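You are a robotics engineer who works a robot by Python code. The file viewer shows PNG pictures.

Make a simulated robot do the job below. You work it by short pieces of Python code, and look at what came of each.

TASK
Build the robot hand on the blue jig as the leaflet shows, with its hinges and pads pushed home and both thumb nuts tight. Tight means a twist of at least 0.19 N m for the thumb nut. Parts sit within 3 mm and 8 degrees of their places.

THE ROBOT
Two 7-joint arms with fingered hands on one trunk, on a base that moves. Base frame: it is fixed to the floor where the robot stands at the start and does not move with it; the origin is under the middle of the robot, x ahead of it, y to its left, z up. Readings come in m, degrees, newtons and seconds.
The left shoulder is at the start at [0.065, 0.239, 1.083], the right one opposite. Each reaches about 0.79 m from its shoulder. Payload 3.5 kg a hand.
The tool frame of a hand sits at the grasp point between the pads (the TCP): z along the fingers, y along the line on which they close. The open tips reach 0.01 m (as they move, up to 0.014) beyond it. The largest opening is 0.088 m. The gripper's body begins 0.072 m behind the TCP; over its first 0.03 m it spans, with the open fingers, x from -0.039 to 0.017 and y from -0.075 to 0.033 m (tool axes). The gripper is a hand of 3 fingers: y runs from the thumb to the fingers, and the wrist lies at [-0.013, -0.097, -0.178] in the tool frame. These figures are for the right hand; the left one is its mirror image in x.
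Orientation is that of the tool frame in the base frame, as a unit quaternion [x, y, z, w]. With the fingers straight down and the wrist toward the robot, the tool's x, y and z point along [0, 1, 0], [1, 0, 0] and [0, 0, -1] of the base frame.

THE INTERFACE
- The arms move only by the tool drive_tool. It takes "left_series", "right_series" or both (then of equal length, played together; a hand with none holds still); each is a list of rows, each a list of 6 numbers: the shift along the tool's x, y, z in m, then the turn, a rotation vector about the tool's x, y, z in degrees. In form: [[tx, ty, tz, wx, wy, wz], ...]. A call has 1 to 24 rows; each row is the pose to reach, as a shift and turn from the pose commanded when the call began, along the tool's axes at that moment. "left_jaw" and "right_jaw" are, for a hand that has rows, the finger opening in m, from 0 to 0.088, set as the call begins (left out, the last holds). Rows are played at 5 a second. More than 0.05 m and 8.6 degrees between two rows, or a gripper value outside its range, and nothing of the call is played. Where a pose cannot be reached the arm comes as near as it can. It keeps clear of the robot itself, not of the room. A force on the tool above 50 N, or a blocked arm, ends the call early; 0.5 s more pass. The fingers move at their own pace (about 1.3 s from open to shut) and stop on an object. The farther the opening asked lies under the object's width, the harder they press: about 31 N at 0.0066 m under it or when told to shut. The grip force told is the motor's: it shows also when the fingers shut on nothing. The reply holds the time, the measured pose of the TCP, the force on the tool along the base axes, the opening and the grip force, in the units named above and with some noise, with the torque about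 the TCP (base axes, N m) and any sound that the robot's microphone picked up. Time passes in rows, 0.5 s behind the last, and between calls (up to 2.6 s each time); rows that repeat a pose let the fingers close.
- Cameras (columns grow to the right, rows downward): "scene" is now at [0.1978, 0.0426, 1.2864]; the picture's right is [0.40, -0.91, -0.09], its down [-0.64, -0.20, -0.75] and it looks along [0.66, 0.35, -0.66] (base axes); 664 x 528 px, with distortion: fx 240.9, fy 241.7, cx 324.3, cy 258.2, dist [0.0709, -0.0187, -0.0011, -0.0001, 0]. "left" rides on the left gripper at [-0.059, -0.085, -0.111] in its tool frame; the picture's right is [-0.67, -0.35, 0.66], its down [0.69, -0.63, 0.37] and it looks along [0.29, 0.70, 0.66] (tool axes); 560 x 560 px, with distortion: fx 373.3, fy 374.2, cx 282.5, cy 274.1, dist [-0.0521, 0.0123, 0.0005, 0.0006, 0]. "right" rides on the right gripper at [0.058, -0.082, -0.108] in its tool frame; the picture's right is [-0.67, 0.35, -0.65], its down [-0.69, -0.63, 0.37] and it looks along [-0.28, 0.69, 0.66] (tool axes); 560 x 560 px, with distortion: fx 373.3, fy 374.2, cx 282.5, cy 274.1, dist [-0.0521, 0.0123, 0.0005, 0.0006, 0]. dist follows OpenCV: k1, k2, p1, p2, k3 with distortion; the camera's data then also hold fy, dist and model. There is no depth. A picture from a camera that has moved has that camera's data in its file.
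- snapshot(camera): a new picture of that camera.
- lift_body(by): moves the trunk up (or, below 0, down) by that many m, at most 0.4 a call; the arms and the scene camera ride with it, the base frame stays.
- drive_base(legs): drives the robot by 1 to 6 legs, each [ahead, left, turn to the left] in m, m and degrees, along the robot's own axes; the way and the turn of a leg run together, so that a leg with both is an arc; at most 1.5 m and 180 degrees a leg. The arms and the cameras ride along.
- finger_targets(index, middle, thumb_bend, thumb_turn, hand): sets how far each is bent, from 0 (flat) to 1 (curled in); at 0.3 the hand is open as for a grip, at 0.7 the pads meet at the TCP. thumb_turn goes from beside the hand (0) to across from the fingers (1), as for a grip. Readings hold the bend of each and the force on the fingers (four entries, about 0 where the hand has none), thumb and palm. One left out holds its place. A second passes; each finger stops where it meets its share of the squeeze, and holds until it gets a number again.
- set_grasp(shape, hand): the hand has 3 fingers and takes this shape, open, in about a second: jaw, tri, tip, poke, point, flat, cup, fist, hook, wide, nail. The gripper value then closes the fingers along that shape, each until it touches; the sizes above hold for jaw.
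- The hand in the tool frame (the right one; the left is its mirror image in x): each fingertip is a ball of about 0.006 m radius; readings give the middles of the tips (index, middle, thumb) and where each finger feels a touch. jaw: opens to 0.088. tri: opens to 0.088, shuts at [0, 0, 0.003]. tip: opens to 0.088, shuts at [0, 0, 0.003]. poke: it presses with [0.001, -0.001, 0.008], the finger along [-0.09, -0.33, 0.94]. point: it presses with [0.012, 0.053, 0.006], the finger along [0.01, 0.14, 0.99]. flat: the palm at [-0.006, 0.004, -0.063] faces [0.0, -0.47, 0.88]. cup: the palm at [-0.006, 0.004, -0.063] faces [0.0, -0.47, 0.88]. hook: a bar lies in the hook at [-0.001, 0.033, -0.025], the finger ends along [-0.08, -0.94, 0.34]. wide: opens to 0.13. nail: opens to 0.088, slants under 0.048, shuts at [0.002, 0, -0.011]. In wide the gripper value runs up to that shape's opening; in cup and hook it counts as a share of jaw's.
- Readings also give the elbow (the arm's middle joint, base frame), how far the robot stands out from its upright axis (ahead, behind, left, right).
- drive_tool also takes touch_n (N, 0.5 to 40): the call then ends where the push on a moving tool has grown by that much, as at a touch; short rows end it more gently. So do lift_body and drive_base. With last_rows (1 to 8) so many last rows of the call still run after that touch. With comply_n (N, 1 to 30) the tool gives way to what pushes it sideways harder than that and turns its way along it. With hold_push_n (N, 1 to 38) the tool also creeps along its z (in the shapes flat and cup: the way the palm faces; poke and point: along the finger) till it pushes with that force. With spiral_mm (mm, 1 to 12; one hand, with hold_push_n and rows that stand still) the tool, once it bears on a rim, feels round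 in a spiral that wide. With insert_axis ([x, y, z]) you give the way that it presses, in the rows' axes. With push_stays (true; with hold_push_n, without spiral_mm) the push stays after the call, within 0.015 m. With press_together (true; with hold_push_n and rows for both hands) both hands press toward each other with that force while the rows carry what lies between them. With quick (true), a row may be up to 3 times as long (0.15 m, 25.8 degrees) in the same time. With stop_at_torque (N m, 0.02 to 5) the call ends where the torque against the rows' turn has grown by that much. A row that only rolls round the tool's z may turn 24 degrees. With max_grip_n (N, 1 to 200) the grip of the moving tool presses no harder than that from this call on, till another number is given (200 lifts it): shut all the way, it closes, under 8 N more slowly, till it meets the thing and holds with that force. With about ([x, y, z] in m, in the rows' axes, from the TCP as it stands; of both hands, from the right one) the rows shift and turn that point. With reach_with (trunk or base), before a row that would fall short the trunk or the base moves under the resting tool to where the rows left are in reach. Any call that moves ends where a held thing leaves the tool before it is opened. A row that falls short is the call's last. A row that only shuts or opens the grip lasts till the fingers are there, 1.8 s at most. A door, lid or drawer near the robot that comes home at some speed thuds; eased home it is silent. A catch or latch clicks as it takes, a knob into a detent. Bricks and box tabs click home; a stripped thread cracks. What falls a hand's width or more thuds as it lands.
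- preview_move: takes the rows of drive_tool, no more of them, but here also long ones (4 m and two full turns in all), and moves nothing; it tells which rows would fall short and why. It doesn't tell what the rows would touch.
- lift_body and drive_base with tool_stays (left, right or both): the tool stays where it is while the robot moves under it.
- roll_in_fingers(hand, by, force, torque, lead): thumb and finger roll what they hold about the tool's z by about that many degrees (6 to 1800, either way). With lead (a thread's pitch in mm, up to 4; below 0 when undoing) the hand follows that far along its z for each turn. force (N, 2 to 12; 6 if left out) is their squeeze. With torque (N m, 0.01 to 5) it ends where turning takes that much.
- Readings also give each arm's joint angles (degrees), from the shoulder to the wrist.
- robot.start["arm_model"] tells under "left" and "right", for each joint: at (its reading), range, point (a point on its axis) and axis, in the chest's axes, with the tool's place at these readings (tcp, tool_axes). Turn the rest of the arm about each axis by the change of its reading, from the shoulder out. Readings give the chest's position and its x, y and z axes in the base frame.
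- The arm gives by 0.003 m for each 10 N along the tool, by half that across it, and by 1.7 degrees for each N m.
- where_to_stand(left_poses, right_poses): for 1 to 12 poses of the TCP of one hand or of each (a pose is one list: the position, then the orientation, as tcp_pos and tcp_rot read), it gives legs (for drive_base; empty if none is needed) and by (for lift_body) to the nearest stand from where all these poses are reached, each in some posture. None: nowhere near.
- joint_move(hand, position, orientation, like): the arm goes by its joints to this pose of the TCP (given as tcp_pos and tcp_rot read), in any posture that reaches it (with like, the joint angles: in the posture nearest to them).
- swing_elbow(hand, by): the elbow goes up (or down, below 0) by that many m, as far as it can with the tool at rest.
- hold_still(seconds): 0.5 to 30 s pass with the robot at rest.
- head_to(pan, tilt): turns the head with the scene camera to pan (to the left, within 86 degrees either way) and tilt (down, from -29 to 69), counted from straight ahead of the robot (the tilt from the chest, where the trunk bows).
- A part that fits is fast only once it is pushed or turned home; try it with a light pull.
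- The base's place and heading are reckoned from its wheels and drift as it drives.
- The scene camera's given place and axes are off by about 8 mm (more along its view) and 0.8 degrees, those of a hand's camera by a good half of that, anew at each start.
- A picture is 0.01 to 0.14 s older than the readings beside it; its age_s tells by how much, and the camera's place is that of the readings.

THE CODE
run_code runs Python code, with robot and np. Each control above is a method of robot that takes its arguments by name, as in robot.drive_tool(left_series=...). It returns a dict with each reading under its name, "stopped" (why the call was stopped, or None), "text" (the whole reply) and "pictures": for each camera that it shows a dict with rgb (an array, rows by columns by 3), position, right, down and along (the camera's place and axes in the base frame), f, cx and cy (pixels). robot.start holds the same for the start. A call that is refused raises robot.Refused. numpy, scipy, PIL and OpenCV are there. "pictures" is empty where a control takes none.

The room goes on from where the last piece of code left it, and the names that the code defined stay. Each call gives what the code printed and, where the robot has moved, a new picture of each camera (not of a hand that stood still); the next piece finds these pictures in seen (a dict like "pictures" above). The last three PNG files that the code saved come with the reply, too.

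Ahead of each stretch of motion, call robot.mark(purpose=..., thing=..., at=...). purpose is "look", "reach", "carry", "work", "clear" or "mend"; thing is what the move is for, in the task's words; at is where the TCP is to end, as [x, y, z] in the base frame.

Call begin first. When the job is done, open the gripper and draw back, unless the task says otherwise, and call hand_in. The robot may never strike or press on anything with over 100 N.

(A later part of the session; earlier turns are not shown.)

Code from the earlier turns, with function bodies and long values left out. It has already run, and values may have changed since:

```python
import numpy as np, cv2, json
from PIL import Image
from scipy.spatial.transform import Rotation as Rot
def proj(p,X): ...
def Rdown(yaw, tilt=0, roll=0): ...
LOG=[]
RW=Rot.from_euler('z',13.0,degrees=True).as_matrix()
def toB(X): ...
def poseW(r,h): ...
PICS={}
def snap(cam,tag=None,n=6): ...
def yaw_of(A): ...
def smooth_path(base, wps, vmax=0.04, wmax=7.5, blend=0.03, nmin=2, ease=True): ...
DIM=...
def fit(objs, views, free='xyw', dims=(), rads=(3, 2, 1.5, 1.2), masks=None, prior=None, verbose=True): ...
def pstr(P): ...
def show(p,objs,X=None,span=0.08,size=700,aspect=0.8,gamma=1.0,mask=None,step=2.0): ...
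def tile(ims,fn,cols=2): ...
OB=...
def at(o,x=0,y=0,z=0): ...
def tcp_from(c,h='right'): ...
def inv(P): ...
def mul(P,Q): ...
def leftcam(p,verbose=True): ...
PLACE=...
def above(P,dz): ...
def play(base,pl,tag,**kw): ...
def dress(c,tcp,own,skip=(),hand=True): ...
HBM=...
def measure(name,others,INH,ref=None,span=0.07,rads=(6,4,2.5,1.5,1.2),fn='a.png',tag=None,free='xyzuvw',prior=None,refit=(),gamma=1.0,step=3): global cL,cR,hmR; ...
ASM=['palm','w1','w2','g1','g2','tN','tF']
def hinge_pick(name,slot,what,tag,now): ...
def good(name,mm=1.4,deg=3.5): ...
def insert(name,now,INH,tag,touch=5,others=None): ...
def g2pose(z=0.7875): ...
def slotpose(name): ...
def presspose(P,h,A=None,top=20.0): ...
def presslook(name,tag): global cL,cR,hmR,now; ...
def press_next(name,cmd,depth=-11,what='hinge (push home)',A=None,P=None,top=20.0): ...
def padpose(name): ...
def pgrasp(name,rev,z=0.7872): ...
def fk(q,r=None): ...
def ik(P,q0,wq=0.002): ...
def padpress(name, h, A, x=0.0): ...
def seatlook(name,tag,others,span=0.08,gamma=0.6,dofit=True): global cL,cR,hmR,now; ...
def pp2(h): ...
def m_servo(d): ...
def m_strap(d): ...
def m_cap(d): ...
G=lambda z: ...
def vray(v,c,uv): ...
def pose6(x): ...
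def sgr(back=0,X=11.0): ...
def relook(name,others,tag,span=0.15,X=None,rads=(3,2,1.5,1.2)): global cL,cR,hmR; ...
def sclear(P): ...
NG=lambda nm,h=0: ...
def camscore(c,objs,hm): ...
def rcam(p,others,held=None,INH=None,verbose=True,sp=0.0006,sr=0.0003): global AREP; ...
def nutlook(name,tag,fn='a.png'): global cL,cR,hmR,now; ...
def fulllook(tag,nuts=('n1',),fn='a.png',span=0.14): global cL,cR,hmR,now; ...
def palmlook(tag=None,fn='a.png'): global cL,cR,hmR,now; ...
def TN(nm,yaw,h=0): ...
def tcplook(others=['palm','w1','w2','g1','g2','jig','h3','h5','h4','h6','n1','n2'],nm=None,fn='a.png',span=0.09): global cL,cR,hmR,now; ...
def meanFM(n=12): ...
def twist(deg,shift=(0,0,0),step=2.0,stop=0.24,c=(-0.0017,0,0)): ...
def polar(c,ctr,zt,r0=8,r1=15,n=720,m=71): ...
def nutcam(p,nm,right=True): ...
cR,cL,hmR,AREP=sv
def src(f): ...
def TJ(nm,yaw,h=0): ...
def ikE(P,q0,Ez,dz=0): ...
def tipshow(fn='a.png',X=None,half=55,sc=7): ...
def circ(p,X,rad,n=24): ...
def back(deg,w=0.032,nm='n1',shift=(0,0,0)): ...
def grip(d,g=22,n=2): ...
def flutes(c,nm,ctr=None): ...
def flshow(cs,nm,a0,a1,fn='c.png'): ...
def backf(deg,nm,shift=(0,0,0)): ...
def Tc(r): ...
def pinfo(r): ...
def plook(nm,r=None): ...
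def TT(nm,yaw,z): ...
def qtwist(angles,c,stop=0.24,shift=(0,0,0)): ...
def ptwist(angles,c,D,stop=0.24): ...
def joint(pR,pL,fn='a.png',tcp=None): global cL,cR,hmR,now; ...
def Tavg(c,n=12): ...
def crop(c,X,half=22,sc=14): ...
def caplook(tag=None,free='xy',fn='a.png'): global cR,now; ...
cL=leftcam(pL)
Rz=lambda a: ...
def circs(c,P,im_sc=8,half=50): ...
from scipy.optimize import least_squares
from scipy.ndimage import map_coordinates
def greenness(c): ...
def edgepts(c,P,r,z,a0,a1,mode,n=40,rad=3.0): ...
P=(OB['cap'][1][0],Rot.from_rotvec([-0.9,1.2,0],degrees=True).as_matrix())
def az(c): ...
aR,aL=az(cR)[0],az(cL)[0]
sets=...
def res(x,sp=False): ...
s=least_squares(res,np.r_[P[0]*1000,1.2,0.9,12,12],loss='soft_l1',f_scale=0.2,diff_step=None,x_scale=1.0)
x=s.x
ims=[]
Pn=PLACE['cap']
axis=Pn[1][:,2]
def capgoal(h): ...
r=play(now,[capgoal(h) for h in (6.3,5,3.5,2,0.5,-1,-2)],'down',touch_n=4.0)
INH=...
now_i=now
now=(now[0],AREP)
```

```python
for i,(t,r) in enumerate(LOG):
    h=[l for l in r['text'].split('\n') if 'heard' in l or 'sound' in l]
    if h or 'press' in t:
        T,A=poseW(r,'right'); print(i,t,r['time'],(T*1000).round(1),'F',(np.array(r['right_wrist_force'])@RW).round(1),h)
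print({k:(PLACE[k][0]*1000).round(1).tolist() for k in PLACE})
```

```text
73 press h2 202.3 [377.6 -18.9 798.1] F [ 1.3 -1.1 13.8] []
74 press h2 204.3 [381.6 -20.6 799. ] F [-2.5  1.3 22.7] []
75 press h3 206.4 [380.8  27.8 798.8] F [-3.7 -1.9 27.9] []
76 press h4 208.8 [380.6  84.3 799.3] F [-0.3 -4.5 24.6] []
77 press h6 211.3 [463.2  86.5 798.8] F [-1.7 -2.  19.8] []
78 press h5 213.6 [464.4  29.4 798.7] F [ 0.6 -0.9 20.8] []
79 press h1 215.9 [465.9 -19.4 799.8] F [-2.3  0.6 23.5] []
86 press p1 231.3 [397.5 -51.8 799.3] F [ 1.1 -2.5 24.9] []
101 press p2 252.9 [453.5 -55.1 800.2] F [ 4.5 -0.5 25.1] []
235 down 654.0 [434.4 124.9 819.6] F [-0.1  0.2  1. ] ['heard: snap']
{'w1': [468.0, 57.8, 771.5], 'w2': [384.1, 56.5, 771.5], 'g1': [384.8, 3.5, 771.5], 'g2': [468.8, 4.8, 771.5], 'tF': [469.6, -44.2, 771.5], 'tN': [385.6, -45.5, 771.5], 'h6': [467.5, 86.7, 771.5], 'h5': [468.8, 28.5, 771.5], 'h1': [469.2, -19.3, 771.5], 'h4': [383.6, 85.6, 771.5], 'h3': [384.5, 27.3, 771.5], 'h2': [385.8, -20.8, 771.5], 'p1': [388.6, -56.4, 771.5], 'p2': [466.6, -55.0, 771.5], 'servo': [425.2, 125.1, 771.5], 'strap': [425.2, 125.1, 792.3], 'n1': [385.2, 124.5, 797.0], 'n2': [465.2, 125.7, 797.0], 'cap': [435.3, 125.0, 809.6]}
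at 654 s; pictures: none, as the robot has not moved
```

```python
for i,(t,r) in enumerate(LOG[:102]):
    if i<30: continue
    T,A=poseW(r,'right'); print(i,t,r['time'],(T*1000).round(1),'F',(np.array(r['right_wrist_force'])@RW).round(1),(r['stopped'] or '')[:30])
for k in('h1','h2','h3','h4','h5','h6','p1','p2'): print(k,OB[k][0],pstr(OB[k][1]))
print({k:v for k,v in DIM.items() if k in('hinge','pad')})
print(list(PICS.keys()))
```

```text
30 descend 84.5 [ 389.8 -147.9  785.3] F [-1.2 -0.4  0.7] 
31 carry tN 90.0 [385.  -42.  803.8] F [ 0.8 -0.3  0.5] 
32 down 92.0 [383.6 -41.9 788.5] F [0.3 0.7 1.1] 
33 to tF 95.7 [ 590.8 -117.3  808. ] F [0.5 0.2 0.9] 
34 descend 97.0 [ 588.9 -115.2  784.5] F [ 0.5  0.2 -0.2] 
35 carry tF 99.9 [ 569.  -103.2  830. ] F [-0.1 -0.2 -0.3] 
36 carry tF 105.7 [468.3 -46.5 804.2] F [ 0.2  1.  -0.2] 
37 align tF 106.7 [468.6 -41.9 800.7] F [ 0.1  0.1 -0.1] 
38 down 109.0 [468.1 -42.1 787.8] F [ 0.7 -0.2  0.1] 
39 to h6 114.9 [ 457.6 -193.1  808. ] F [-0.4 -0.2 -0.6] 
40 descend 116.1 [ 456.7 -192.7  787.9] F [-0.1  0.4  0.1] 
41 grip h6 117.4 [ 458.4 -193.2  789. ] F [ 1.  -0.7 -0.4] 
42 carry h6 121.7 [467.5  88.2 814.6] F [-0.3  0.4  0. ] 
43 align h6 122.7 [468.   85.9 810.5] F [-0.5 -0.8  0.1] 
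44 down 124.4 [467.3  86.4 801.7] F [1.1 0.  0. ] 
45 to h5 129.3 [ 499.1 -211.1  805.2] F [-1.   0.2  0.1] 
46 descend 130.6 [ 498.6 -212.3  786.1] F [-0.5  0.1  0.1] 
47 carry h5 134.9 [466.5  28.2 814.4] F [0.4 0.  0.8] 
48 down 136.6 [466.8  27.2 800.8] F [-0.6  1.4  0.4] 
49 to h1 141.8 [595.1 -62.9 805.8] F [ 0.2 -0.1 -0.6] 
50 trunk down 143.0 [594.4 -64.6 806.6] F [ 1.   0.6 -0.3] 
51 descend 144.9 [595.6 -65.3 788.6] F [ 0.2 -0.4 -0.1] 
52 carry h1 150.4 [470.  -19.2 815.8] F [ 0.2 -0.1 -0.2] 
53 align h1 151.3 [468.7 -20.2 812.9] F [ 0.4  0.1 -0.6] 
54 down 152.8 [467.  -20.1 800.4] F [0.2 0.7 2.6] 
55 to h4 158.4 [ 537.3 -220.6  800.9] F [ 0.7  0.3 -0.2] 
56 descend 159.4 [ 538.2 -222.5  786.6] F [-0.3 -0.3  0.3] 
57 carry h4 164.4 [385.   88.6 816.1] F [-0.  -0.2  0.4] 
58 align h4 165.2 [384.7  83.9 812.4] F [-1.3  0.1 -0.4] 
59 down 166.6 [383.8  84.5 801.1] F [ 0.   0.5 -0.8] 
60 to h3 171.9 [ 524.6 -299.7  805.6] F [ 0.3  0.3 -0.8] 
61 descend 173.0 [ 527.7 -297.2  787.7] F [ 0.5 -0.2 -1.1] 
62 carry h3 178.5 [386.3  28.4 812.1] F [-0.2 -0.1  1.4] 
63 align h3 179.5 [383.5  26.9 811.1] F [-0.3  0.4  0.5] 
64 down 180.9 [383.3  27.3 802.7] F [0.6 3.9 3.3] 
65 down 182.3 [383.5  27.  801.1] F [ 0.5 -0.8  1.2] 
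66 to h2 187.7 [ 617.  -322.3  807.7] F [ 0.3  0.4 -0.3] 
67 descend 189.0 [ 617.5 -324.6  785.9] F [-0.2 -0.1  0.4] 
68 carry h2 194.0 [384.7 -18.5 816.6] F [ 0.1 -0.2 -0.3] 
69 align h2 195.1 [386.  -22.2 809.5] F [-0.5  0.1 -0.1] 
70 down 197.0 [385.1 -21.3 802.8] F [-0.1  1.   0.1] stopped in row 5 (right hand):
71 h2 further 198.2 [384.6 -21.4 801. ] F [-0.   3.1  2.3] 
72 release h2 200.4 [378.1 -22.8 815.5] F [ 0.6 -0.4 -0.3] 
73 press h2 202.3 [377.6 -18.9 798.1] F [ 1.3 -1.1 13.8] 
74 press h2 204.3 [381.6 -20.6 799. ] F [-2.5  1.3 22.7] 
75 press h3 206.4 [380.8  27.8 798.8] F [-3.7 -1.9 27.9] 
76 press h4 208.8 [380.6  84.3 799.3] F [-0.3 -4.5 24.6] 
77 press h6 211.3 [463.2  86.5 798.8] F [-1.7 -2.  19.8] 
78 press h5 213.6 [464.4  29.4 798.7] F [ 0.6 -0.9 20.8] 
79 press h1 215.9 [465.9 -19.4 799.8] F [-2.3  0.6 23.5] 
80 to p1 219.5 [ 521.2 -255.5  806.3] F [0.3 0.2 0.3] 
81 down p1 220.5 [ 520.8 -254.1  786.7] F [-1.1 -0.3  0.6] 
82 carry p1 224.8 [392.9 -58.7 815.1] F [-0.7 -0.   0.7] 
83 align p1 225.7 [392.1 -61.2 810.1] F [ 0.2  0.3 -0.3] 
84 down 227.0 [391.9 -58.4 800.5] F [-0.3  0.4 -0.8] 
85 release p1 229.2 [395.1 -53.  815.3] F [0.  1.  0.4] 
86 press p1 231.3 [397.5 -51.8 799.3] F [ 1.1 -2.5 24.9] 
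87 to p2 234.4 [ 501.2 -339.7  807.9] F [-0.5  0.8  1.2] 
88 down p2 235.4 [ 504.9 -338.6  786.1] F [ 1.2 -0.5 -0.4] 
89 close p2 236.9 [ 503.9 -338.2  785.5] F [ 0.   0.1 -0.6] 
90 carry p2 239.6 [453.7 -53.6 814.5] F [-0.5  0.2 -0.4] 
91 align p2 240.5 [453.4 -56.3 808.9] F [-0.4 -0.   0. ] 
92 down 242.2 [455.1 -55.2 804.2] F [ 0.1 -0.7  1.5] stopped in row 6 (right hand):
93 down 244.0 [452.7 -55.1 805.1] F [-0.   0.3  2.2] stopped in row 6 (right hand):
94 ease p2 244.9 [452.7 -55.  806.7] F [ 0.2  0.1 -0.5] 
95 insert p2 246.4 [452.7 -54.7 800.5] F [ 0.3 -0.9  1.7] 
96 deeper p2 247.1 [452.6 -54.2 798.8] F [0.2 0.7 6. ] 
97 index out 248.0 [452.2 -54.6 800.5] F [-1.6  1.1  6.4] 
98 limit 248.9 [453.  -54.3 798.9] F [-0.1 -0.9  6.3] 
99 off the bead 249.4 [454.1 -57.2 798.3] F [-1.2  0.3  3.3] 
100 thumb out 250.8 [454.2 -57.8 798. ] F [-0.2 -0.1  1.4] 
101 press p2 252.9 [453.5 -55.1 800.2] F [ 4.5 -0.5 25.1] 
h1 hinge [469.18 -19.28 771.48] yaw -89.68 lean(x,y) [ 0. -0.]
h2 hinge [385.78 -20.76 771.48] yaw -88.33 lean(x,y) [ 0. -0.]
h3 hinge [384.48  27.29 771.48] yaw -88.34 lean(x,y) [ 0. -0.]
h4 hinge [383.65  85.62 771.48] yaw -89.42 lean(x,y) [ 0. -0.]
h5 hinge [468.75  28.52 771.48] yaw -89.36 lean(x,y) [ 0. -0.]
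h6 hinge [467.5   86.69 771.48] yaw -89.47 lean(x,y) [ 0. -0.]
p1 pad [388.65 -56.38 771.48] yaw -88.10 lean(x,y) [0. 0.]
p2 pad [466.62 -54.98 771.48] yaw 89.82 lean(x,y) [0. 0.]
{'hinge': {'d': 22, 'r': 4.0, 'H': 20, 'c': 2.2, 'ci': 1.25, 't': 3.2, 'tt': 1.7, 'wh': 0.1}, 'pad': {'r': np.float64(4.020474255124428), 'H': np.float64(20.550874250486693), 'c': np.float64(2.10213593457925), 'ci': np.float64(1.6694796127658091), 'y0': np.float64(8.881113169522353), 't': np.float64(5.404983110694481), 'l': np.float64(26.942189842632487), 'cx': np.float64(0.20017406735139034)}}
['R1', 'L1', 'L0', 'R0', 'R2', 'L2', 'S2', 'S3', 'R3', 'S4', 'L3', 'R4', 'L4', 'R5', 'L5', 'R6', 'R7', 'L7', 'R8', 'L8', 'R9', 'L9', 'R10', 'L10', 'R11', 'R12', 'L12', 'R13', 'L13', 'R14', 'R15', 'R16', 'L16', 'R17', 'L17', 'R18', 'R19', 'R20', 'L20', 'R21', 'L21', 'R22', 'L22', 'R23', 'R24', 'R25', 'L25', 'R26', 'L26', 'R27', 'L27', 'R28', 'R29', 'L29', 'R30', 'L30', 'R31', 'R32', 'R33', 'L33', 'R34', 'L34', 'R35', 'L35', 'R36', 'R37', 'R38', 'L38', 'R39', 'L39', 'R40', 'L40', 'R41', 'L41', 'R42', 'L42', 'R43', 'R44', 'L44', 'R45', 'L45', 'R46', 'L46', 'R47', 'R48', 'L48', 'R49', 'L49', 'R50', 'L50', 'R51', 'L51', 'R52', 'L52', 'R53', 'R54', 'L54', 'R55', 'L55', 'R56', 'L56', 'R57', 'L57', 'R58', 'R59', 'L59', 'R60', 'L60', 'R61', 'L61', 'R62', 'L62', 'R63', 'L63', 'R64', 'R65', 'L65', 'R66', 'L66', 'R67', 'L67', 'R68', 'L68', 'S69', 'R69', 'L69', 'R70', 'L70', 'R71', 'L71', 'R72', 'L72', 'R73', 'L73', 'R74', 'L74', 'R75', 'L75', 'R76', 'L76', 'R77', 'L77', 'R78', 'R79', 'R80', 'L80', 'R81', 'L81', 'R82', 'L82', 'R83', 'L83', 'R84', 'L84', 'R85', 'R86', 'R87', 'R88', 'L88', 'R89', 'L89', 'R90', 'L90', 'R91', 'L91', 'R92', 'L92', 'R93', 'L93', 'R94', 'L94', 'R95', 'L95', 'R96', 'L96', 'R97', 'L97', 'R98',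 'L98', 'R99', 'L99', 'R100', 'R101', 'R102', 'L102', 'R103', 'L103', 'R104', 'L104', 'R105', 'R106', 'L106', 'R107', 'R108', 'R109', 'L109', 'R110', 'L110', 'R111', 'L111', 'S111', 'R112', 'L112', 'R113', 'L113', 'R114', 'L114', 'R115', 'L115', 'R116', 'L116', 'R117', 'L117', 'R118', 'R119', 'L119', 'R120', 'R121', 'L121', 'R122', 'L122', 'R123', 'L123', 'R124', 'L124', 'R125', 'L125', 'R126', 'L126', 'R127', 'L127', 'R128', 'R129', 'R130', 'L130', 'R131', 'L131', 'R132', 'L132', 'R133', 'L133', 'R134', 'L134', 'R135', 'L135', 'R136', 'L136', 'R140', 'L140', 'R141', 'R143', 'L143', 'R144', 'L144', 'R150', 'L150', 'R151', 'L151', 'R152', 'L152', 'R153', 'R154', 'L154', 'R155', 'L155', 'R156', 'L156']
at 654 s; pictures: none, as the robot has not moved
```

```python
sav=(cR,cL,hmR,now,AREP)
for k in [k for k in PICS if k[0]=='R' and k[1:].isdigit() and 74<=int(k[1:])<=101]:
    p=PICS[k]; print(k,(p['tcp'][0]*1000).round(0),round(yaw_of(p['tcp'][1])),'L'+k[1:] in PICS)
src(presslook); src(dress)
```

```text
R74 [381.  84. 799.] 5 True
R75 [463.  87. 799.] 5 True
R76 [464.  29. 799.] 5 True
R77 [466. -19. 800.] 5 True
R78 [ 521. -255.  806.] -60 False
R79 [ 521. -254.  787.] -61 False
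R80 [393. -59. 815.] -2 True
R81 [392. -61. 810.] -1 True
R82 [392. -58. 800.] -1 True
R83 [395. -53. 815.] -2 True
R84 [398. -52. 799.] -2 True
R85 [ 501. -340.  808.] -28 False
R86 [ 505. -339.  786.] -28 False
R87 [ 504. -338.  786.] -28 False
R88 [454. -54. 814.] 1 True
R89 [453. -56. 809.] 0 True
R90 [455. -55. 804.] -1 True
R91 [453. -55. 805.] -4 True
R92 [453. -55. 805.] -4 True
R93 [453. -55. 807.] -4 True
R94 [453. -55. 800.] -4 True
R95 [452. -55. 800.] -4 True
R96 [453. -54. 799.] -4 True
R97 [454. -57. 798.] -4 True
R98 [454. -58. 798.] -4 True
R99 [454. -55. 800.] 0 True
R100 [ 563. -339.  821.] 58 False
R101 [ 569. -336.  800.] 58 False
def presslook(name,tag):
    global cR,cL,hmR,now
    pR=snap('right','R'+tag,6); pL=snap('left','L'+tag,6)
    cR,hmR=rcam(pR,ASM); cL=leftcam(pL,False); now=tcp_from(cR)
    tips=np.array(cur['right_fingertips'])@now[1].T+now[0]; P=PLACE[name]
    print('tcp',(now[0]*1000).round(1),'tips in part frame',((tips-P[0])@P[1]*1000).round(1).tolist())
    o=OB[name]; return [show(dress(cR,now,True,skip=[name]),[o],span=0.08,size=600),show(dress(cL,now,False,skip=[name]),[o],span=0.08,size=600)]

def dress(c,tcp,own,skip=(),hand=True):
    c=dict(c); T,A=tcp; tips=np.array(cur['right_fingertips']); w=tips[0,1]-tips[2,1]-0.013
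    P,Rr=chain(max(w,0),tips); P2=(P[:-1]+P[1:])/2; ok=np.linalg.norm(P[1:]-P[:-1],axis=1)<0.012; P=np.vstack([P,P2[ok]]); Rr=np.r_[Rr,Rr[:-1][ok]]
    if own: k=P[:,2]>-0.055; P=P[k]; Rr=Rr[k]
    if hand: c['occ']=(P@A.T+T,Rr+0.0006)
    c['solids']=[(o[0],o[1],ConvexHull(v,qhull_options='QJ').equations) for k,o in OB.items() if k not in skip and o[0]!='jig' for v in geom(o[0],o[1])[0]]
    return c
at 654 s; pictures: none, as the robot has not moved
```

```python
def zcheck(pR,pL,names,others,fn=None,span=0.05):
    global AREP
    keepA=AREP; c,hm=rcam(pR,others,verbose=False); l=leftcam(pL,False); t=tcp_from(c); AREP=keepA; ims=[]
    for k in names:
        o=[OB[k][0],OB[k][1]]; c1=dress(c,t,True,skip=[k]); c2=dress(l,t,False,skip=[k])
        try:
            fit([o],[c1,c2],'xyz',masks=[HBM,None],rads=(3,2,1.5),verbose=False); print(k,end=' '); fit([o],[c1,c2],'xyz',masks=[HBM,None],rads=(1.2,),verbose=True)
            ims+= [show(c1,[o],span=span,size=400,X=at(o,0,0,18),mask=HBM),show(c2,[o],span=span,size=400,X=at(o,0,0,18))]
        except Exception as e: print(k,'failed',e)
    if fn and ims: tile(ims,fn)
capP=OB['cap'][1]; hid={k:OB.pop(k) for k in('servo','strap','n1','n2','cap')}
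try:
    zcheck(PICS['R89'],PICS['L89'],['h1','h2','h3','h5','p1'],ASM,'a.png')
    print(); zcheck(PICS['R99'],PICS['L99'],['h1','h2','h3','h5','p1','p2'],ASM,'b.png')
finally: OB.update(hid)
print(); zcheck(PICS['R151'],PICS['L151'],['h4','h6','h5'],['w1','w2','g1','g2','jig','palm'],'c.png')
```

```text
h1 hinge [469.14 -18.6  771.79] yaw -89.68 lean(x,y) [0. 0.] sd [0.11 0.09 0.12] [(48, 0.15), (13, 0.13)]
h2 hinge [384.96 -20.62 772.98] yaw -88.33 lean(x,y) [0. 0.] sd [0.05 0.03 0.17] [(92, 0.22), (19, 0.61)]
h3 hinge [385.42  30.44 774.63] yaw -88.34 lean(x,y) [0. 0.] sd [0.74 3.8  1.94] [(22, 0.45)]
h5 hinge [468.4   28.3  771.77] yaw -89.36 lean(x,y) [0. 0.] sd [0.11 0.1  0.12] [(46, 0.22), (13, 0.23)]
p1 pad [388.84 -56.58 771.36] yaw -88.10 lean(x,y) [0. 0.] sd [0.05 0.05 0.13] [(92, 0.57), (47, 0.29)]

h1 hinge [469.46 -19.61 771.61] yaw -89.68 lean(x,y) [0. 0.] sd [0.13 0.12 0.15] [(44, 0.14), (13, 0.13)]
h2 hinge [385.02 -20.44 773.07] yaw -88.33 lean(x,y) [0. 0.] sd [0.03 0.07 0.18] [(81, 0.35), (19, 0.65)]
h3 hinge [386.52  34.28 776.73] yaw -88.34 lean(x,y) [0. 0.] sd [1.49 8.14 4.13] [(20, 0.65)]
h5 hinge [468.14  29.06 772.18] yaw -89.36 lean(x,y) [0. 0.] sd [0.15 0.06 0.18] [(60, 0.19), (15, 0.31)]
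p1 pad [388.74 -56.75 770.81] yaw -88.10 lean(x,y) [0. 0.] sd [0.05 0.09 0.13] [(81, 0.55), (45, 0.23)]
p2 pad [463.94 -54.36 773.63] yaw 89.82 lean(x,y) [0. 0.] sd [0.13 0.12 0.24] [(55, 0.4), (32, 0.5)]

h4 hinge [383.54  85.47 771.86] yaw -89.42 lean(x,y) [0. 0.] sd [0.07 0.08 0.11] [(29, 0.23), (10, 0.18)]
h6 hinge [467.5   86.69 771.49] yaw -89.47 lean(x,y) [0. 0.] sd [ 1.72 10.    9.85] [(8, 0.07)]
h5 hinge [465.97  26.68 786.41] yaw -89.36 lean(x,y) [0. 0.] sd [0.25 0.23 1.39] [(80, 0.26)]
at 654 s; pictures: a.png, b.png, c.png
```

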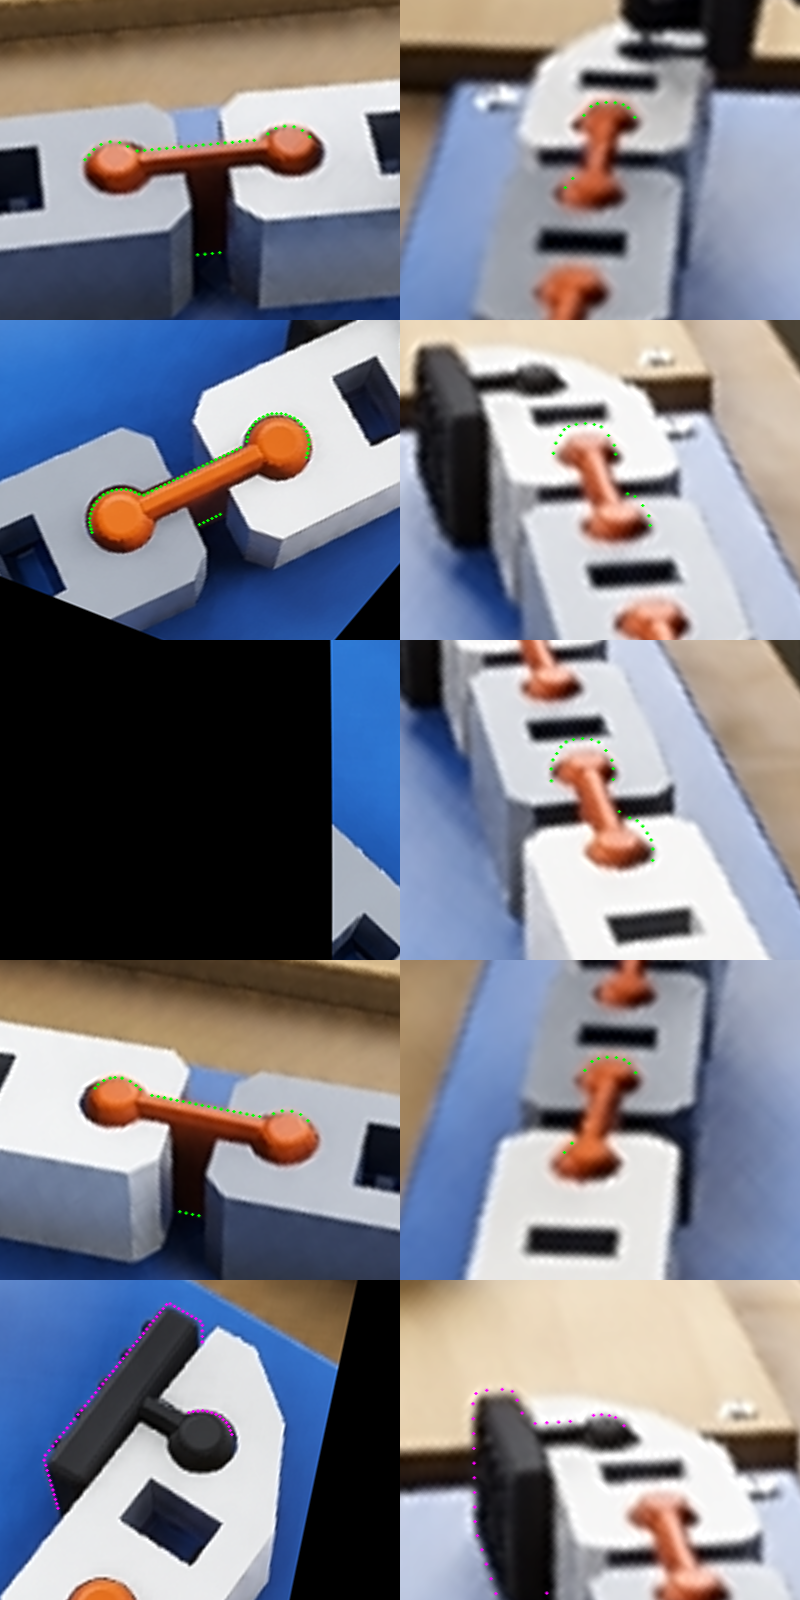

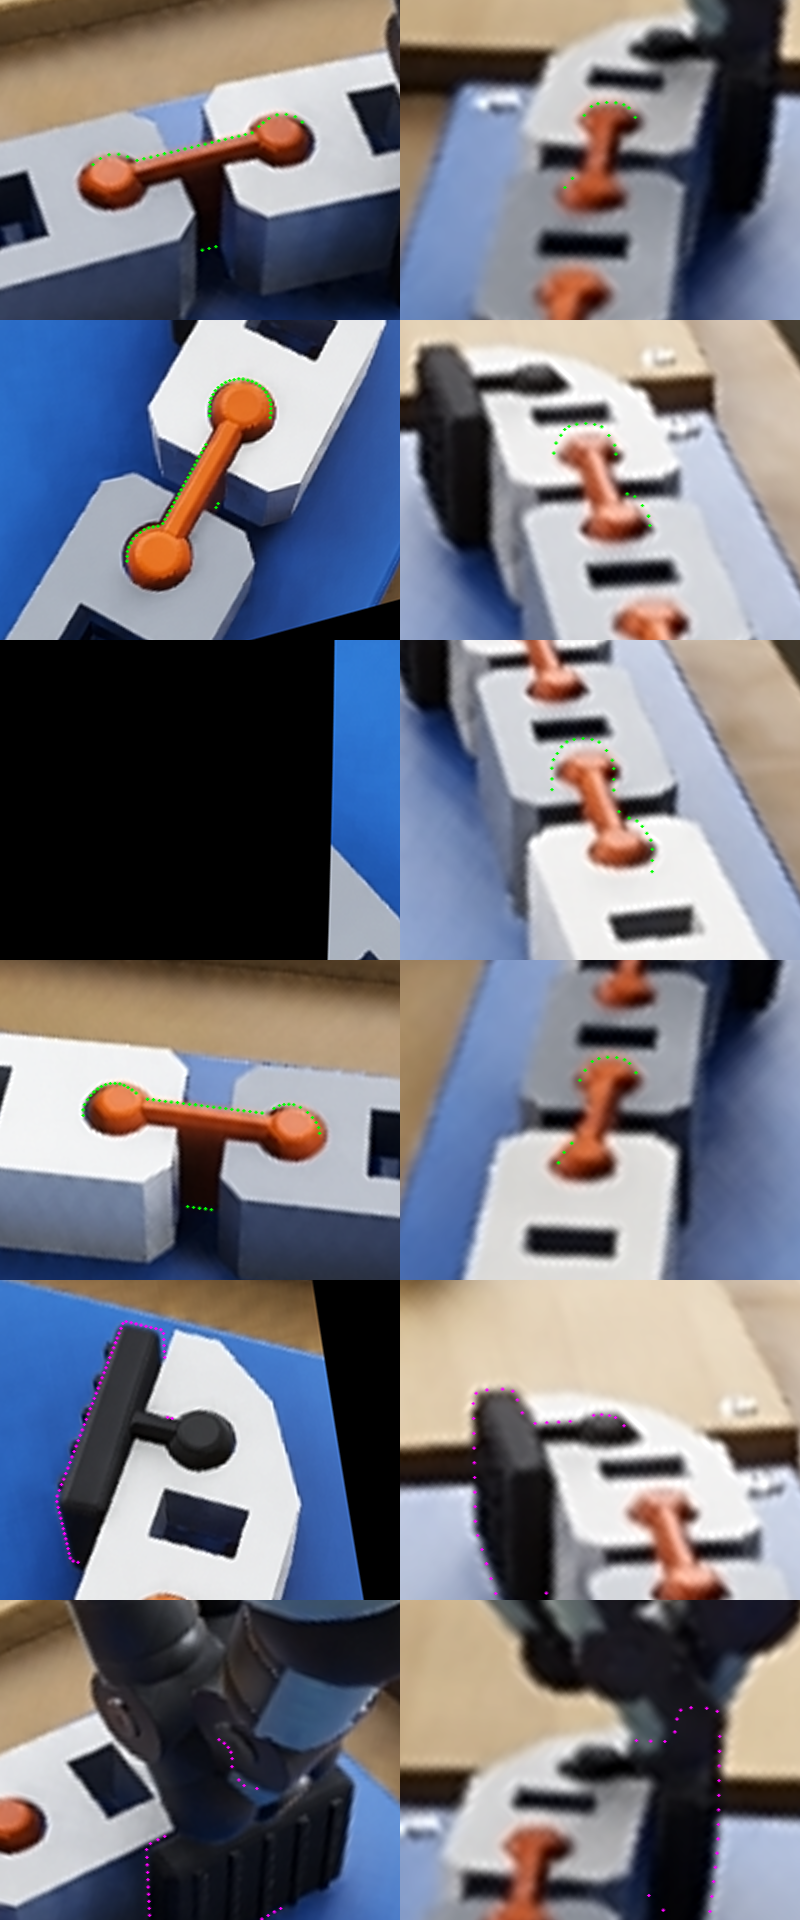

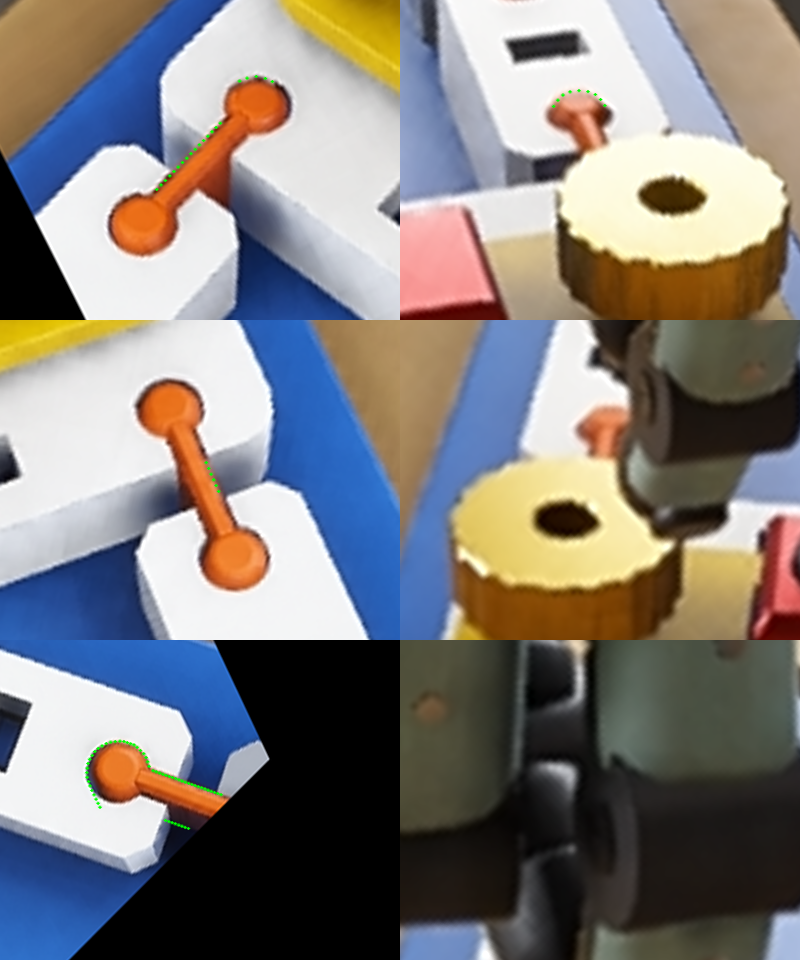

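```python
cR,cL,hmR,now,AREP=sav
end=(np.array([0.415,0.050,0.885]),Rdown(40))
robot.mark(purpose='clear',thing='green cap',at=list(toB(end[0])))
pl=[above(now,0.3),above(now,2)]+smooth_path(above(now,2),[above(now,35),end],blend=0.015,vmax=0.035)
print([(p[0]*1000).round(0).tolist() for p in pl])
r=play(now,pl,'clear cap',right_jaw=0.05,max_grip_n=200)
print([l for l in r['text'].split('\n') if 'heard' in l])
pR=snap('right','R157',14); pL=snap('left','L157',14); pS=snap('scene','S157',8)
for k,p in (('a',pR),('b',pL)):
    im=np.array(p['rgb']).astype(np.uint8); Image.fromarray(im).resize((im.shape[1]*2,im.shape[0]*2),Image.LANCZOS).save(k+'.png')
```

```text
[[436.0, 126.0, 818.0], [436.0, 126.0, 820.0], [436.0, 126.0, 835.0], [433.0, 118.0, 856.0], [428.0, 99.0, 865.0], [423.0, 79.0, 873.0], [418.0, 60.0, 881.0], [415.0, 50.0, 885.0]]
t 657.0 stop: None | tcp [413.8  46.9 887.5] yaw 39.91 lean [0.12 0.2 ] F [-0.1  0.3 -1.2] M [ 0.01 -0.03  0.02] w 0.0516 grip 0.1 
   ff [0.1, 0.0, 0.1, 0.0, 0.0, 0.0] tips [[-0.1, 30.9, 4.2], [-7.7, -2.3, -40.3], [0.4, -31.7, 3.1]] q [87.5, 36.2, -85.8, 117.9, 63.4, -74.6, 94.0]
   extra {"right joints allow a turn about the tool's z of": [60.0, -170.0]}
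[]
at 657 s; pictures: scene, right, a.png, b.png
```

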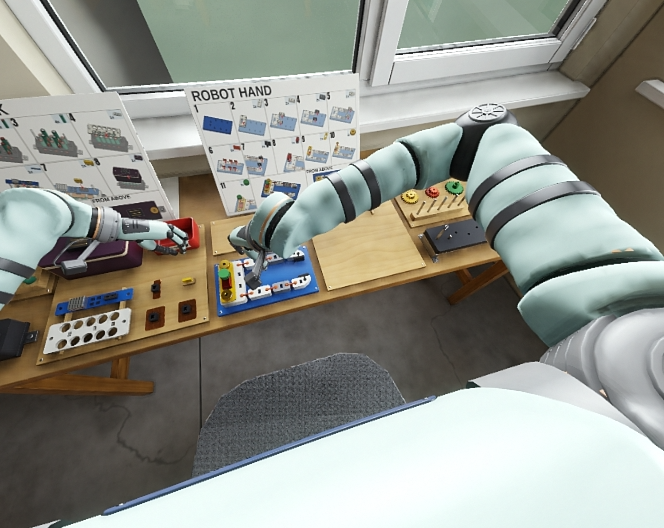

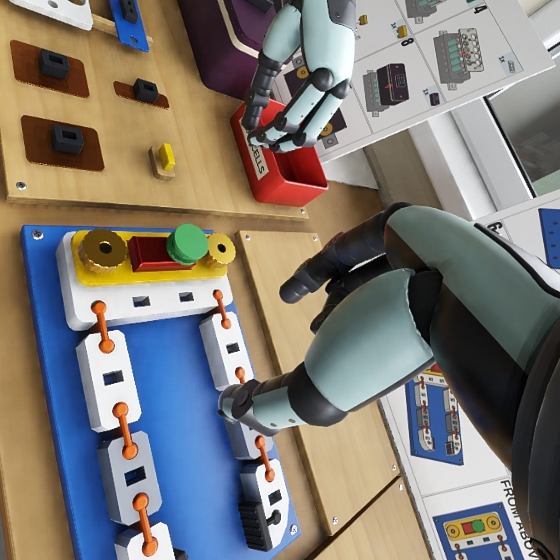

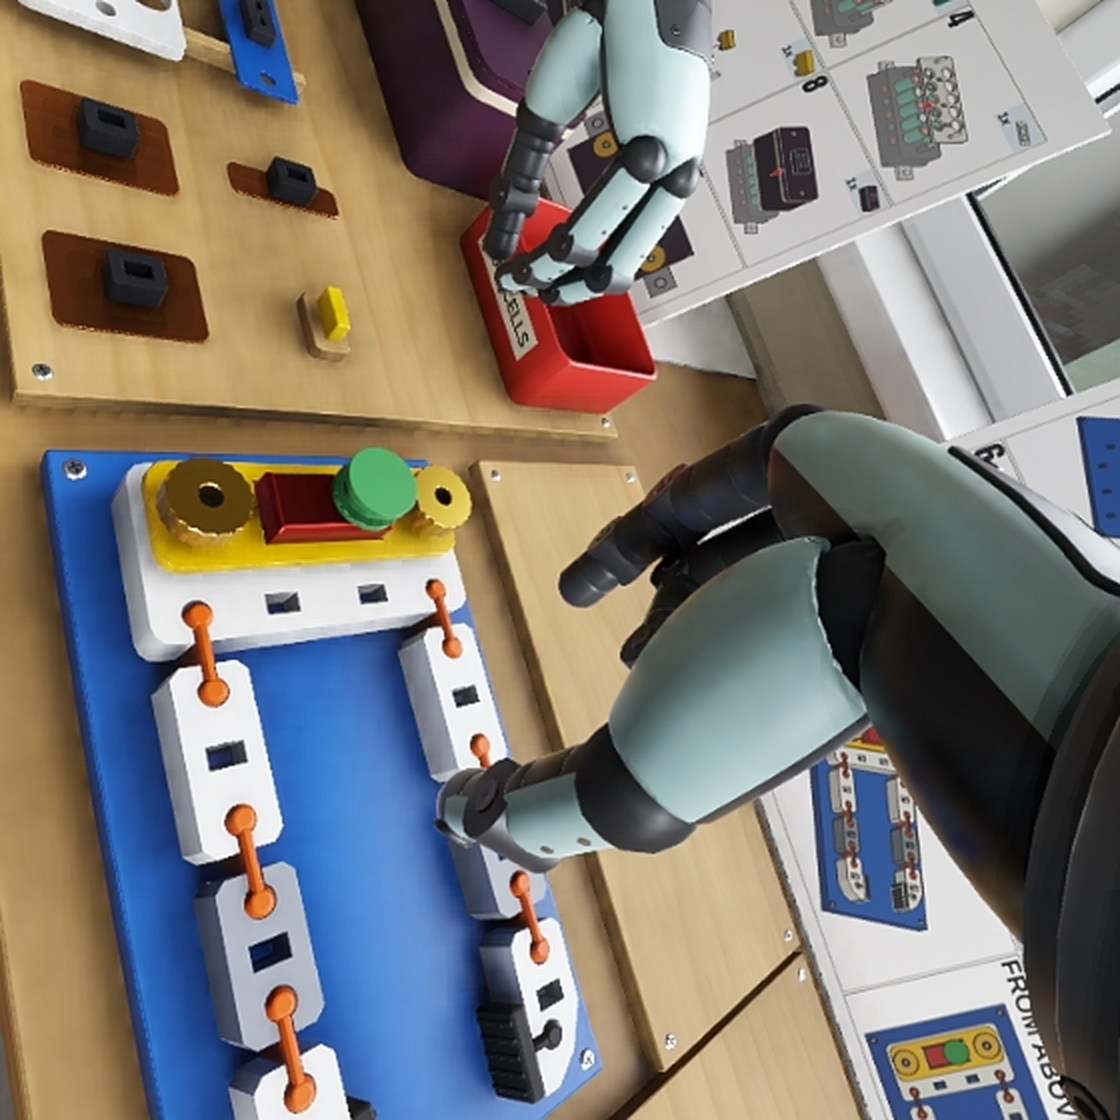

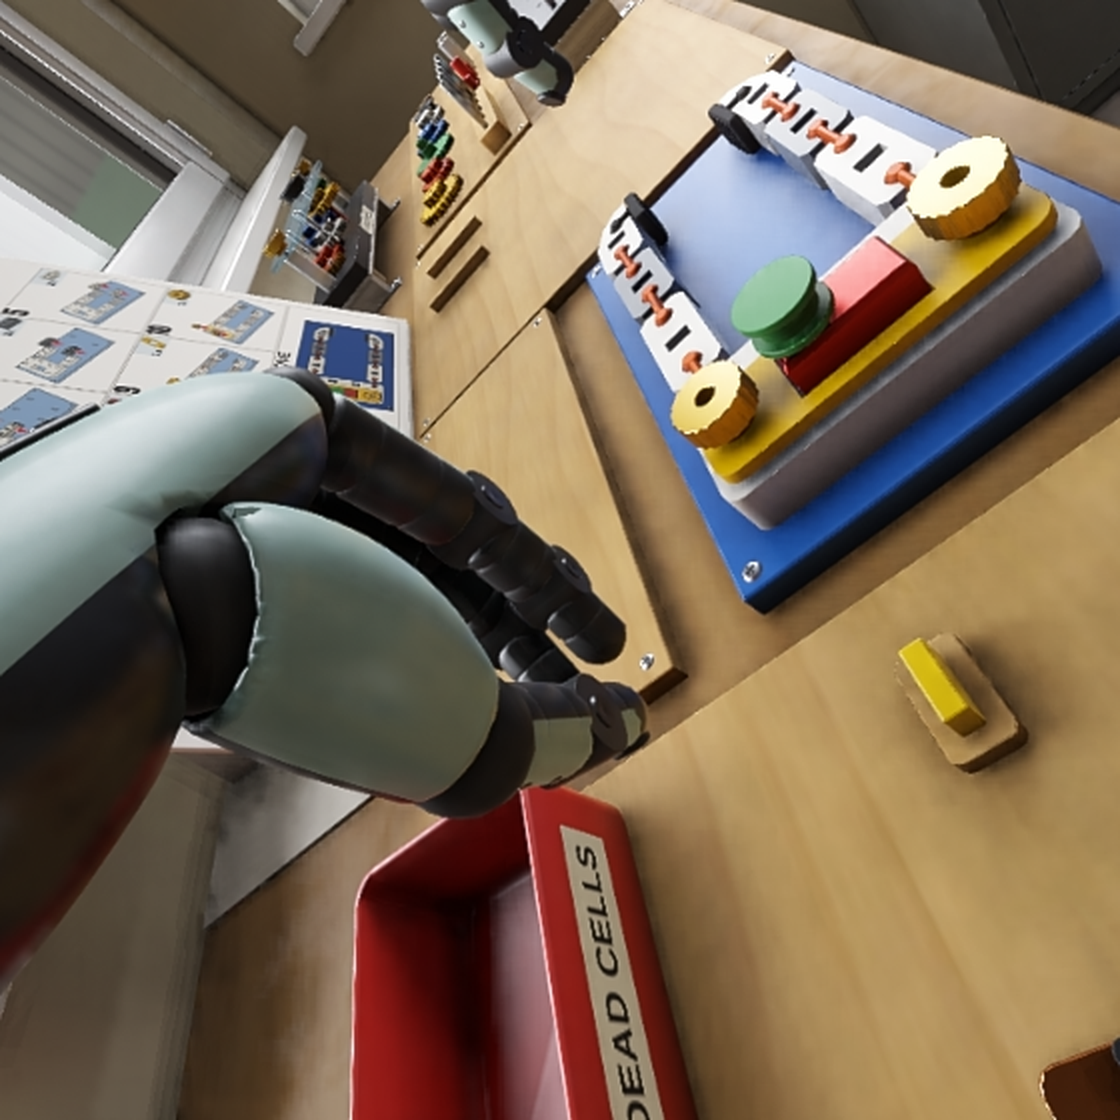

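```python
cR,hmR=rcam(pR,['jig','palm','w1','w2','g1','g2','tF']); cL=leftcam(pL,False); now=tcp_from(cR); print(pstr(now))
FIN={}
for k in ['palm','w1','w2','g1','g2','tF','tN','servo','strap','n1','n2','cap','h1','h2','h3','h4','h5','h6','p1','p2']:
    o=[OB[k][0],OB[k][1]]; c1=dress(cR,now,True,skip=[k]); c2=dress(cL,now,False,skip=[k])
    free='xyzuvw' if k in('palm','servo','strap') else 'xyzuv' if k=='cap' else 'xyz' if k[0] in 'nhp' else 'xyzw'
    try:
        fit([o],[c1,c2],free,masks=[hmR,None],rads=(2,1.5),verbose=False); print(k,end=': '); fit([o],[c1,c2],free,masks=[hmR,None],rads=(1.2,)); FIN[k]=o
        if k in PLACE: print('      off',((o[1][0]-PLACE[k][0])*1000).round(1))
    except Exception as e: print(k,'not seen',e)
objs=[OB[k] for k in OB if k!='jig']
Image.fromarray(show(dress(cR,now,True),objs,X=np.array([0.425,0.05,0.785]),span=0.24,size=1400,mask=hmR,gamma=0.9,step=3)).save('a.png')
Image.fromarray(show(dress(cL,now,False),[],X=np.array([0.425,0.07,0.79]),span=0.15,size=1400,gamma=1.2)).save('b.png')
```

```text
cam vs reported [ 0.3  0.9 -0.9 -2.4 -1.1 -1.2] start [0.  0.  0.5] score 0.65
[415.99  49.64 886.82] yaw 129.91 lean(x,y) [ 0.11 -0.06]
palm: palm [425.27  97.81 771.84] yaw -89.90 lean(x,y) [-0.04  0.11] sd [0.03 0.03 0.04 0.06 0.03 0.03] [(415, 0.12), (401, 0.17)]
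w1: white [468.15  57.23 771.55] yaw -89.19 lean(x,y) [0. 0.] sd [0.03 0.04 0.05 0.1 ] [(207, 0.14), (120, 0.12)]
      off [ 0.1 -0.5  0.1]
w2: white [383.99  56.21 771.71] yaw -89.26 lean(x,y) [0. 0.] sd [0.01 0.02 0.03 0.06] [(328, 0.18), (164, 0.13)]
      off [-0.1 -0.3  0.2]
g1: grey [384.99   3.77 771.82] yaw 89.64 lean(x,y) [0. 0.] sd [0.02 0.03 0.04 0.09] [(304, 0.19), (139, 0.13)]
      off [0.2 0.2 0.3]
g2: grey [468.79   4.8  771.87] yaw -88.40 lean(x,y) [0. 0.] sd [0.04 0.05 0.05 0.19] [(74, 0.12), (116, 0.08)]
      off [-0.   0.   0.4]
tF: tipF [469.19 -44.06 771.86] yaw -91.98 lean(x,y) [0. 0.] sd [0.06 0.05 0.07 0.17] [(176, 0.11), (78, 0.16)]
      off [-0.4  0.2  0.4]
tN: tipN [384.95 -44.97 771.84] yaw -89.54 lean(x,y) [0. 0.] sd [0.05 0.04 0.05 0.23] [(103, 0.12), (105, 0.16)]
      off [-0.6  0.5  0.4]
servo: servo [424.96 121.91 771.48] yaw 1.20 lean(x,y) [-0.56  5.26] sd [0.26 0.72 0.09 1.47 0.46 0.33] [(29, 0.07), (38, 0.05)]
      off [-0.2 -3.2  0. ]
strap: strap [424.93 125.32 792.2 ] yaw -179.83 lean(x,y) [-0.06  1.27] sd [0.03 0.04 0.05 0.22 0.04 0.04] [(328, 0.22), (399, 0.23)]
      off [-0.2  0.2 -0.1]
n1: nut [385.   124.55 796.79] yaw 0.00 lean(x,y) [0. 0.] sd [0.03 0.04 0.04] [(118, 0.23), (128, 0.35)]
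      off [-0.2  0.1 -0.2]
n2: nut [465.08 124.83 796.77] yaw 0.00 lean(x,y) [0. 0.] sd [0.06 0.06 0.06] [(67, 0.26), (99, 0.31)]
      off [-0.1 -0.9 -0.3]
cap: cap [434.58 124.76 809.76] yaw 20.81 lean(x,y) [ 0.26 -0.17] sd [0.04 0.05 0.04 0.31 0.3 ] [(85, 0.2), (109, 0.17)]
      off [-0.7 -0.3  0.2]
h1: hinge [469.57 -21.58 770.27] yaw -89.68 lean(x,y) [0. 0.] sd [0.27 0.35 0.35] [(24, 0.16), (7, 0.53)]
      off [ 0.4 -2.3 -1.2]
h2: hinge [384.82 -20.19 772.38] yaw -88.33 lean(x,y) [0. 0.] sd [0.07 0.09 0.18] [(49, 0.23), (16, 0.61)]
      off [-1.   0.6  0.9]
h3: hinge [384.71  27.95 772.12] yaw -88.34 lean(x,y) [0. 0.] sd [0.05 0.08 0.1 ] [(45, 0.25), (17, 0.14)]
      off [0.2 0.7 0.6]
h4: hinge [383.72  85.92 772.07] yaw -89.42 lean(x,y) [0. 0.] sd [0.06 0.09 0.1 ] [(45, 0.21), (12, 0.13)]
      off [0.1 0.3 0.6]
h5: hinge [468.27  28.63 772.03] yaw -89.36 lean(x,y) [0. 0.] sd [0.16 0.17 0.17] [(11, 0.11), (15, 0.22)]
      off [-0.5  0.1  0.5]
h6: hinge [467.76  85.5  771.32] yaw -89.47 lean(x,y) [0. 0.] sd [0.13 0.3  0.19] [(24, 0.3), (9, 0.06)]
      off [ 0.3 -1.2 -0.2]
p1: pad [388.63 -56.2  771.03] yaw -88.10 lean(x,y) [0. 0.] sd [0.1  0.11 0.12] [(11, 0.11), (47, 0.29)]
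      off [-0.   0.2 -0.5]
p2: pad [464.62 -54.62 772.57] yaw 89.82 lean(x,y) [0. 0.] sd [0.14 0.1  0.21] [(95, 0.19), (48, 0.48)]
      off [-2.   0.4  1.1]
at 657 s; pictures: a.png, b.png
```

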